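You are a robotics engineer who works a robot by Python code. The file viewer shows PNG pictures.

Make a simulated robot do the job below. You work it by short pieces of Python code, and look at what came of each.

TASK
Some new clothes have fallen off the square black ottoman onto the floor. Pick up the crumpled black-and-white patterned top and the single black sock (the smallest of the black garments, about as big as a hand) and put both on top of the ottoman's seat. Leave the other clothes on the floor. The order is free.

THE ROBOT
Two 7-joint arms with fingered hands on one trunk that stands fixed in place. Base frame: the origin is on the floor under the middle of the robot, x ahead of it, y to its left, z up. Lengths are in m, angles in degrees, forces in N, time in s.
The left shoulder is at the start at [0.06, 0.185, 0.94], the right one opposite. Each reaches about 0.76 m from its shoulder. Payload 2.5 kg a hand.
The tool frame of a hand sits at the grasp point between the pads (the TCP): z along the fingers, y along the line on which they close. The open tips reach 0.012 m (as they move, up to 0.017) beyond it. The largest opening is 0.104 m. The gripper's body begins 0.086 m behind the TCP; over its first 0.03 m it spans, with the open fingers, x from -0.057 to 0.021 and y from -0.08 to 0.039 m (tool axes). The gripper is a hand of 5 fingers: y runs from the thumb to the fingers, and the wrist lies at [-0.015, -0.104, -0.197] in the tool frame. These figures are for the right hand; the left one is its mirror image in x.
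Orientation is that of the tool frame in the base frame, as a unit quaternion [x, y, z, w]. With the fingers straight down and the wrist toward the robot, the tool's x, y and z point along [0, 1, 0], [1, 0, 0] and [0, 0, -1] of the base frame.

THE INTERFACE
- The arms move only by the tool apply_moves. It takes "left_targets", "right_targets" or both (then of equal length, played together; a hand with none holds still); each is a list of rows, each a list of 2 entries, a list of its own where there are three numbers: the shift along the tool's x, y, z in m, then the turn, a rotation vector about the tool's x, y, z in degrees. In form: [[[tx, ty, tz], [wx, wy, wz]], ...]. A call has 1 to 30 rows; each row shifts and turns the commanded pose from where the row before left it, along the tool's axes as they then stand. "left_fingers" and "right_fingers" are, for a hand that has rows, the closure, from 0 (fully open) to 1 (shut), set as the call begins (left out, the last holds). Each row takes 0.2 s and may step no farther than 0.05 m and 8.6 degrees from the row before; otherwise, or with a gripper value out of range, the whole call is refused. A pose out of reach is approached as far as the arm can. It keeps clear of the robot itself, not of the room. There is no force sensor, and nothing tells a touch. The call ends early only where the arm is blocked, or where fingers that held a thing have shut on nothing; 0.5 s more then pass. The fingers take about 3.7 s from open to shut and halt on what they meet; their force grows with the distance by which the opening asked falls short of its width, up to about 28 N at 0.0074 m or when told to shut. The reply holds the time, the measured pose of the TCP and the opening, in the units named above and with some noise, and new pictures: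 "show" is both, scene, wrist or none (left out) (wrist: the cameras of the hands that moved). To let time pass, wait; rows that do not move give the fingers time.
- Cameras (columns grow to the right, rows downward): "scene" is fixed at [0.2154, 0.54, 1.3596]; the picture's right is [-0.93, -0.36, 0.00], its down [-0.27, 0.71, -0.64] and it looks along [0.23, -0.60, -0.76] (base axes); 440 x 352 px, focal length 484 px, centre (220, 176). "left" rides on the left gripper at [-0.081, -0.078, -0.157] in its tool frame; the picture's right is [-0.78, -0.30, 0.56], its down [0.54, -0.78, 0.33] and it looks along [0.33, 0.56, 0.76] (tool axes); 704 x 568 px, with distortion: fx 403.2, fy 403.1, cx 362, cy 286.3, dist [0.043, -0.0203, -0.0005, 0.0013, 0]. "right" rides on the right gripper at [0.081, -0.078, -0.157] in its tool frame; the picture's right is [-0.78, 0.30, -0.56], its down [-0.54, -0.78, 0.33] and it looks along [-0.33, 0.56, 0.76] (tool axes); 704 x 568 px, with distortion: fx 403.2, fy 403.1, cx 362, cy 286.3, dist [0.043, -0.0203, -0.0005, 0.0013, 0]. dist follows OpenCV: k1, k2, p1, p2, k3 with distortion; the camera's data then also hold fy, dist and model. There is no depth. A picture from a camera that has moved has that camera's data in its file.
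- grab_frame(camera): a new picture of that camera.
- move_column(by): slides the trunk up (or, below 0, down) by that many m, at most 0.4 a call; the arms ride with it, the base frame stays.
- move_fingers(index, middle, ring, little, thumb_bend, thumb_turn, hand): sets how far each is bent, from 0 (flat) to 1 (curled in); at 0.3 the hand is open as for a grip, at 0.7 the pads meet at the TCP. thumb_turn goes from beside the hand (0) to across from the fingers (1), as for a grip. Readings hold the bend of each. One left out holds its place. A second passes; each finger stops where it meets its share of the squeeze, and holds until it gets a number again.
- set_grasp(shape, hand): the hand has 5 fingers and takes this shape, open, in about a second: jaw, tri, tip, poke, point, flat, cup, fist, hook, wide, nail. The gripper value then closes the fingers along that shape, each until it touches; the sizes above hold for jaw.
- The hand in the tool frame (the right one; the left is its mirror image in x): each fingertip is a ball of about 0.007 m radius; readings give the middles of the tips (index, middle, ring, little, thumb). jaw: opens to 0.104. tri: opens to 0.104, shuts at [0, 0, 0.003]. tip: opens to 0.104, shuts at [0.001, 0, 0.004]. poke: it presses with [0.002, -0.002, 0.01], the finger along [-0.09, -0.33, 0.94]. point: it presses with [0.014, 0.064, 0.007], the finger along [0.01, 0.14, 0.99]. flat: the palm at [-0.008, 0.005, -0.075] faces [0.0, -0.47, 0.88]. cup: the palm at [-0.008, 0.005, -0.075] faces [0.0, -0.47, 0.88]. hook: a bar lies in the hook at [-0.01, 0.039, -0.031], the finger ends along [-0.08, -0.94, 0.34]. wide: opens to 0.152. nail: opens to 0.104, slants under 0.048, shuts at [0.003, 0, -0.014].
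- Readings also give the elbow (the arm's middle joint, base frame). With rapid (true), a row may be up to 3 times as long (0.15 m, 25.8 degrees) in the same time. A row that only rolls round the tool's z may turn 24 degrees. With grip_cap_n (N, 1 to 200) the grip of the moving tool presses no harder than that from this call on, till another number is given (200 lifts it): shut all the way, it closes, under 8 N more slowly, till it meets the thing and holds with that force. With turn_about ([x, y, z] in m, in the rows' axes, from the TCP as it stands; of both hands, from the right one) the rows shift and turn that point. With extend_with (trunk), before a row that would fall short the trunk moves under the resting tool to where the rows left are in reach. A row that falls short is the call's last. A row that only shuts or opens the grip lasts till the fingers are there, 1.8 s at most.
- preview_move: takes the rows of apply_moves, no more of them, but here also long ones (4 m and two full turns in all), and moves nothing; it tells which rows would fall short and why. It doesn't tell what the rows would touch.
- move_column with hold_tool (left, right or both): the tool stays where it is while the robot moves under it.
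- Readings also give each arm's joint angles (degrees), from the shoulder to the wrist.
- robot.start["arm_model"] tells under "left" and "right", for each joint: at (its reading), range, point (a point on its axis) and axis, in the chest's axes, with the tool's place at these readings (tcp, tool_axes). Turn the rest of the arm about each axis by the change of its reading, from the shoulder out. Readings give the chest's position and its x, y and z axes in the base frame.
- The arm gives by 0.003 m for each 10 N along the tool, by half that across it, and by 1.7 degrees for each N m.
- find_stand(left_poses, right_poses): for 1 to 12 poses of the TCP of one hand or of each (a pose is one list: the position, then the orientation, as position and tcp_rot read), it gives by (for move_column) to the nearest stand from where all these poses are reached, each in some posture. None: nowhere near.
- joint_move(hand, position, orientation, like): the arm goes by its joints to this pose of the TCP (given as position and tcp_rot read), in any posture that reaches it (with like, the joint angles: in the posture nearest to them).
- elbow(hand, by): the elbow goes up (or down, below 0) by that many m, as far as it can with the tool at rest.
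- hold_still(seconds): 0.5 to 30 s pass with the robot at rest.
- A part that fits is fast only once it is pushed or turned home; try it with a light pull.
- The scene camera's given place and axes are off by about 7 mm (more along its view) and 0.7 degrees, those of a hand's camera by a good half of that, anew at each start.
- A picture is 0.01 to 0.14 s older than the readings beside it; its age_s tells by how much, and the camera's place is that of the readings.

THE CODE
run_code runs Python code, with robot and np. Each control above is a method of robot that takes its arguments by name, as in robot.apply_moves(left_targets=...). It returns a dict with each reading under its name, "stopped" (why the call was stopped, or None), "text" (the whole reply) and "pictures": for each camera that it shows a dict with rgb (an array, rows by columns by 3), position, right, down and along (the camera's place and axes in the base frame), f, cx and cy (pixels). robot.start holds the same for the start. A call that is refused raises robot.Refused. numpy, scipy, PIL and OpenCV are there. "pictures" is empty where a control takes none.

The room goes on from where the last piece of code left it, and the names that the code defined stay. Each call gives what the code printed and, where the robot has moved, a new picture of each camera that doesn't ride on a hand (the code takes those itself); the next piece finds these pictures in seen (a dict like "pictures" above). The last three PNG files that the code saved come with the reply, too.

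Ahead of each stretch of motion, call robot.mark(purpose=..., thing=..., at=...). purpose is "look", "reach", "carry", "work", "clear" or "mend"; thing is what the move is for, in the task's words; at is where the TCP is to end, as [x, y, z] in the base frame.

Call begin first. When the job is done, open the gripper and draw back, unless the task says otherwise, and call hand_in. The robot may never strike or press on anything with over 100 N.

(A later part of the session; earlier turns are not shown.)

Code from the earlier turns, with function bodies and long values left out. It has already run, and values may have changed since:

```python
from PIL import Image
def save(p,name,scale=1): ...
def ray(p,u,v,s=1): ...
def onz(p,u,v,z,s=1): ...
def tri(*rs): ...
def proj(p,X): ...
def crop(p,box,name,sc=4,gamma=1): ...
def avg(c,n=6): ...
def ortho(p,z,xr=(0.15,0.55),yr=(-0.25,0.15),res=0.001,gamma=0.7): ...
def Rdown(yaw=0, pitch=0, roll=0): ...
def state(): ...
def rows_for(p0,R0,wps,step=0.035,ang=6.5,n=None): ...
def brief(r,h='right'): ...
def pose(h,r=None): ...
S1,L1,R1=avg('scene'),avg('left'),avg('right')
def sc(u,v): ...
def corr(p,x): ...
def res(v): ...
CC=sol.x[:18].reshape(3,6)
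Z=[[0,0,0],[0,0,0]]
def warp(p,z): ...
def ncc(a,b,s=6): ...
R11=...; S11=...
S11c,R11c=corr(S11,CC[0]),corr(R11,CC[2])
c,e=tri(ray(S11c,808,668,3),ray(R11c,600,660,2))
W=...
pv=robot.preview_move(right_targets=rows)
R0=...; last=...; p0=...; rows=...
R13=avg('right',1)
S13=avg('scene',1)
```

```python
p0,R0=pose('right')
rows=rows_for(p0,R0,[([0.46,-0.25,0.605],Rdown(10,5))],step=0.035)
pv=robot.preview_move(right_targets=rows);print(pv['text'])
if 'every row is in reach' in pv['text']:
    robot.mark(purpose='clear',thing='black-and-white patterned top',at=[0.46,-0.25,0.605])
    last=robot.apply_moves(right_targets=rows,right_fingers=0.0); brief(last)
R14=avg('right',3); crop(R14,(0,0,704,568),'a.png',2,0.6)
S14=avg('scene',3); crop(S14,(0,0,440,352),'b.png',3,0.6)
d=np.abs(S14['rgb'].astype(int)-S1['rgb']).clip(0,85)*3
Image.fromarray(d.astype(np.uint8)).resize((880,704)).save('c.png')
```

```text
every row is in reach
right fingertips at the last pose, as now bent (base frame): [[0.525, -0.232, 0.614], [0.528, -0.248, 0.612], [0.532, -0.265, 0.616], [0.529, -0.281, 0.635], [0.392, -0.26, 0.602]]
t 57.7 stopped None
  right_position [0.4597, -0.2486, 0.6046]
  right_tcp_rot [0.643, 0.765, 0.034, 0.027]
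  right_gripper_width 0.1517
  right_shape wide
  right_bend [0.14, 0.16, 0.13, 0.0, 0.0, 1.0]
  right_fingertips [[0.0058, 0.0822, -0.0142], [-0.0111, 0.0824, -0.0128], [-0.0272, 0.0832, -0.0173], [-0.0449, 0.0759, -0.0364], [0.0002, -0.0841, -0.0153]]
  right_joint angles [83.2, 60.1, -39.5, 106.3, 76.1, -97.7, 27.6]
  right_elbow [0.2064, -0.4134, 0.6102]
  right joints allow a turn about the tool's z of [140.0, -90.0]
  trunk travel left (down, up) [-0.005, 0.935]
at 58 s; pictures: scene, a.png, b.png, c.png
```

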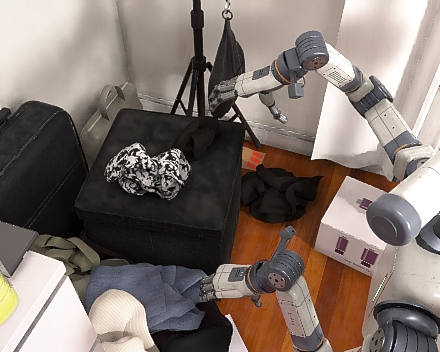

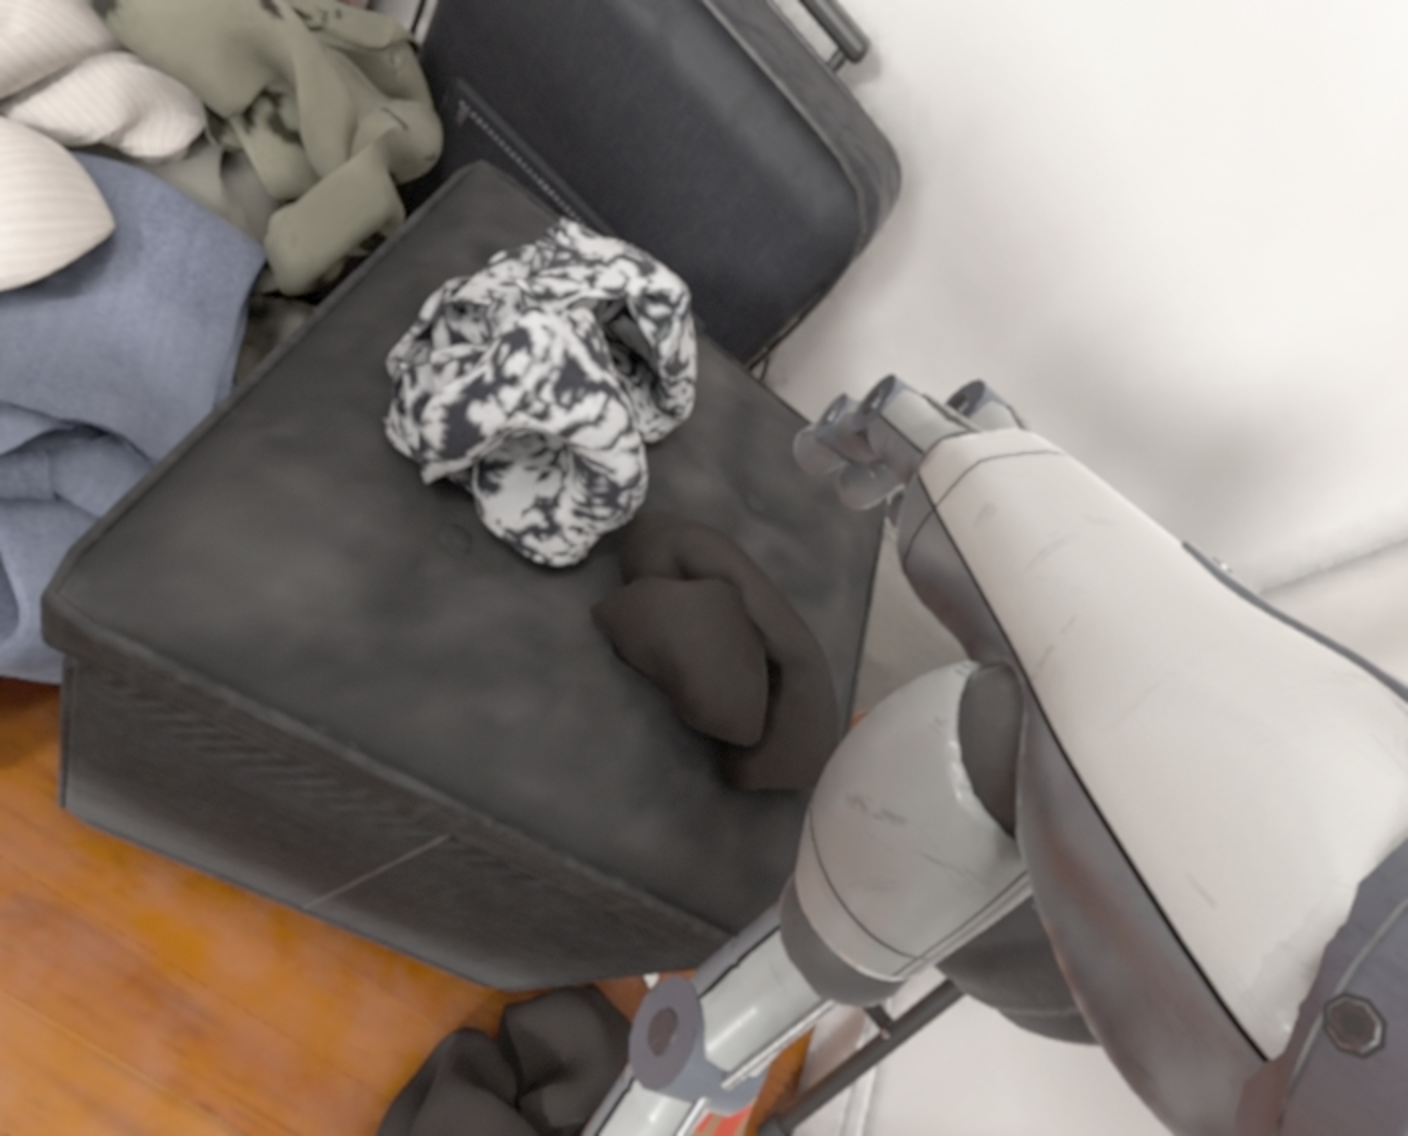

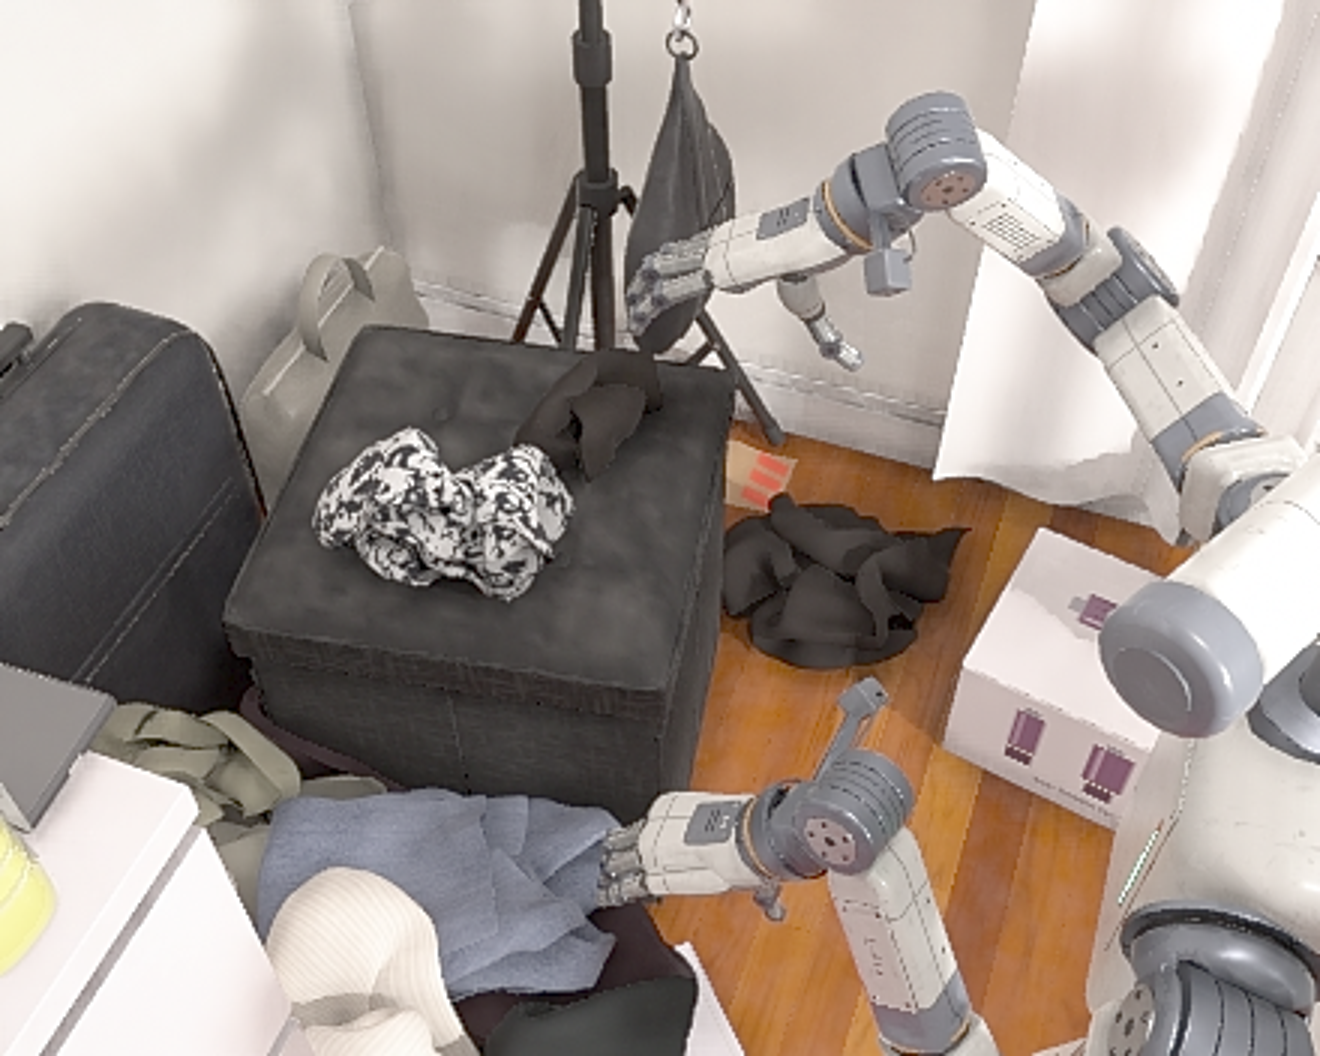

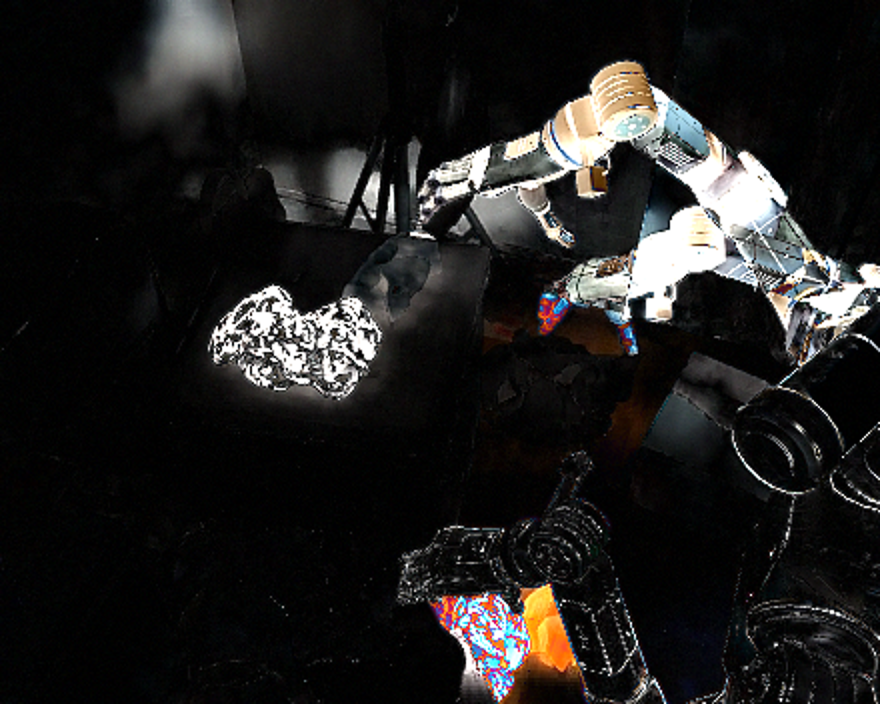

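Request:
hand_in()

```text
Handed in.
```

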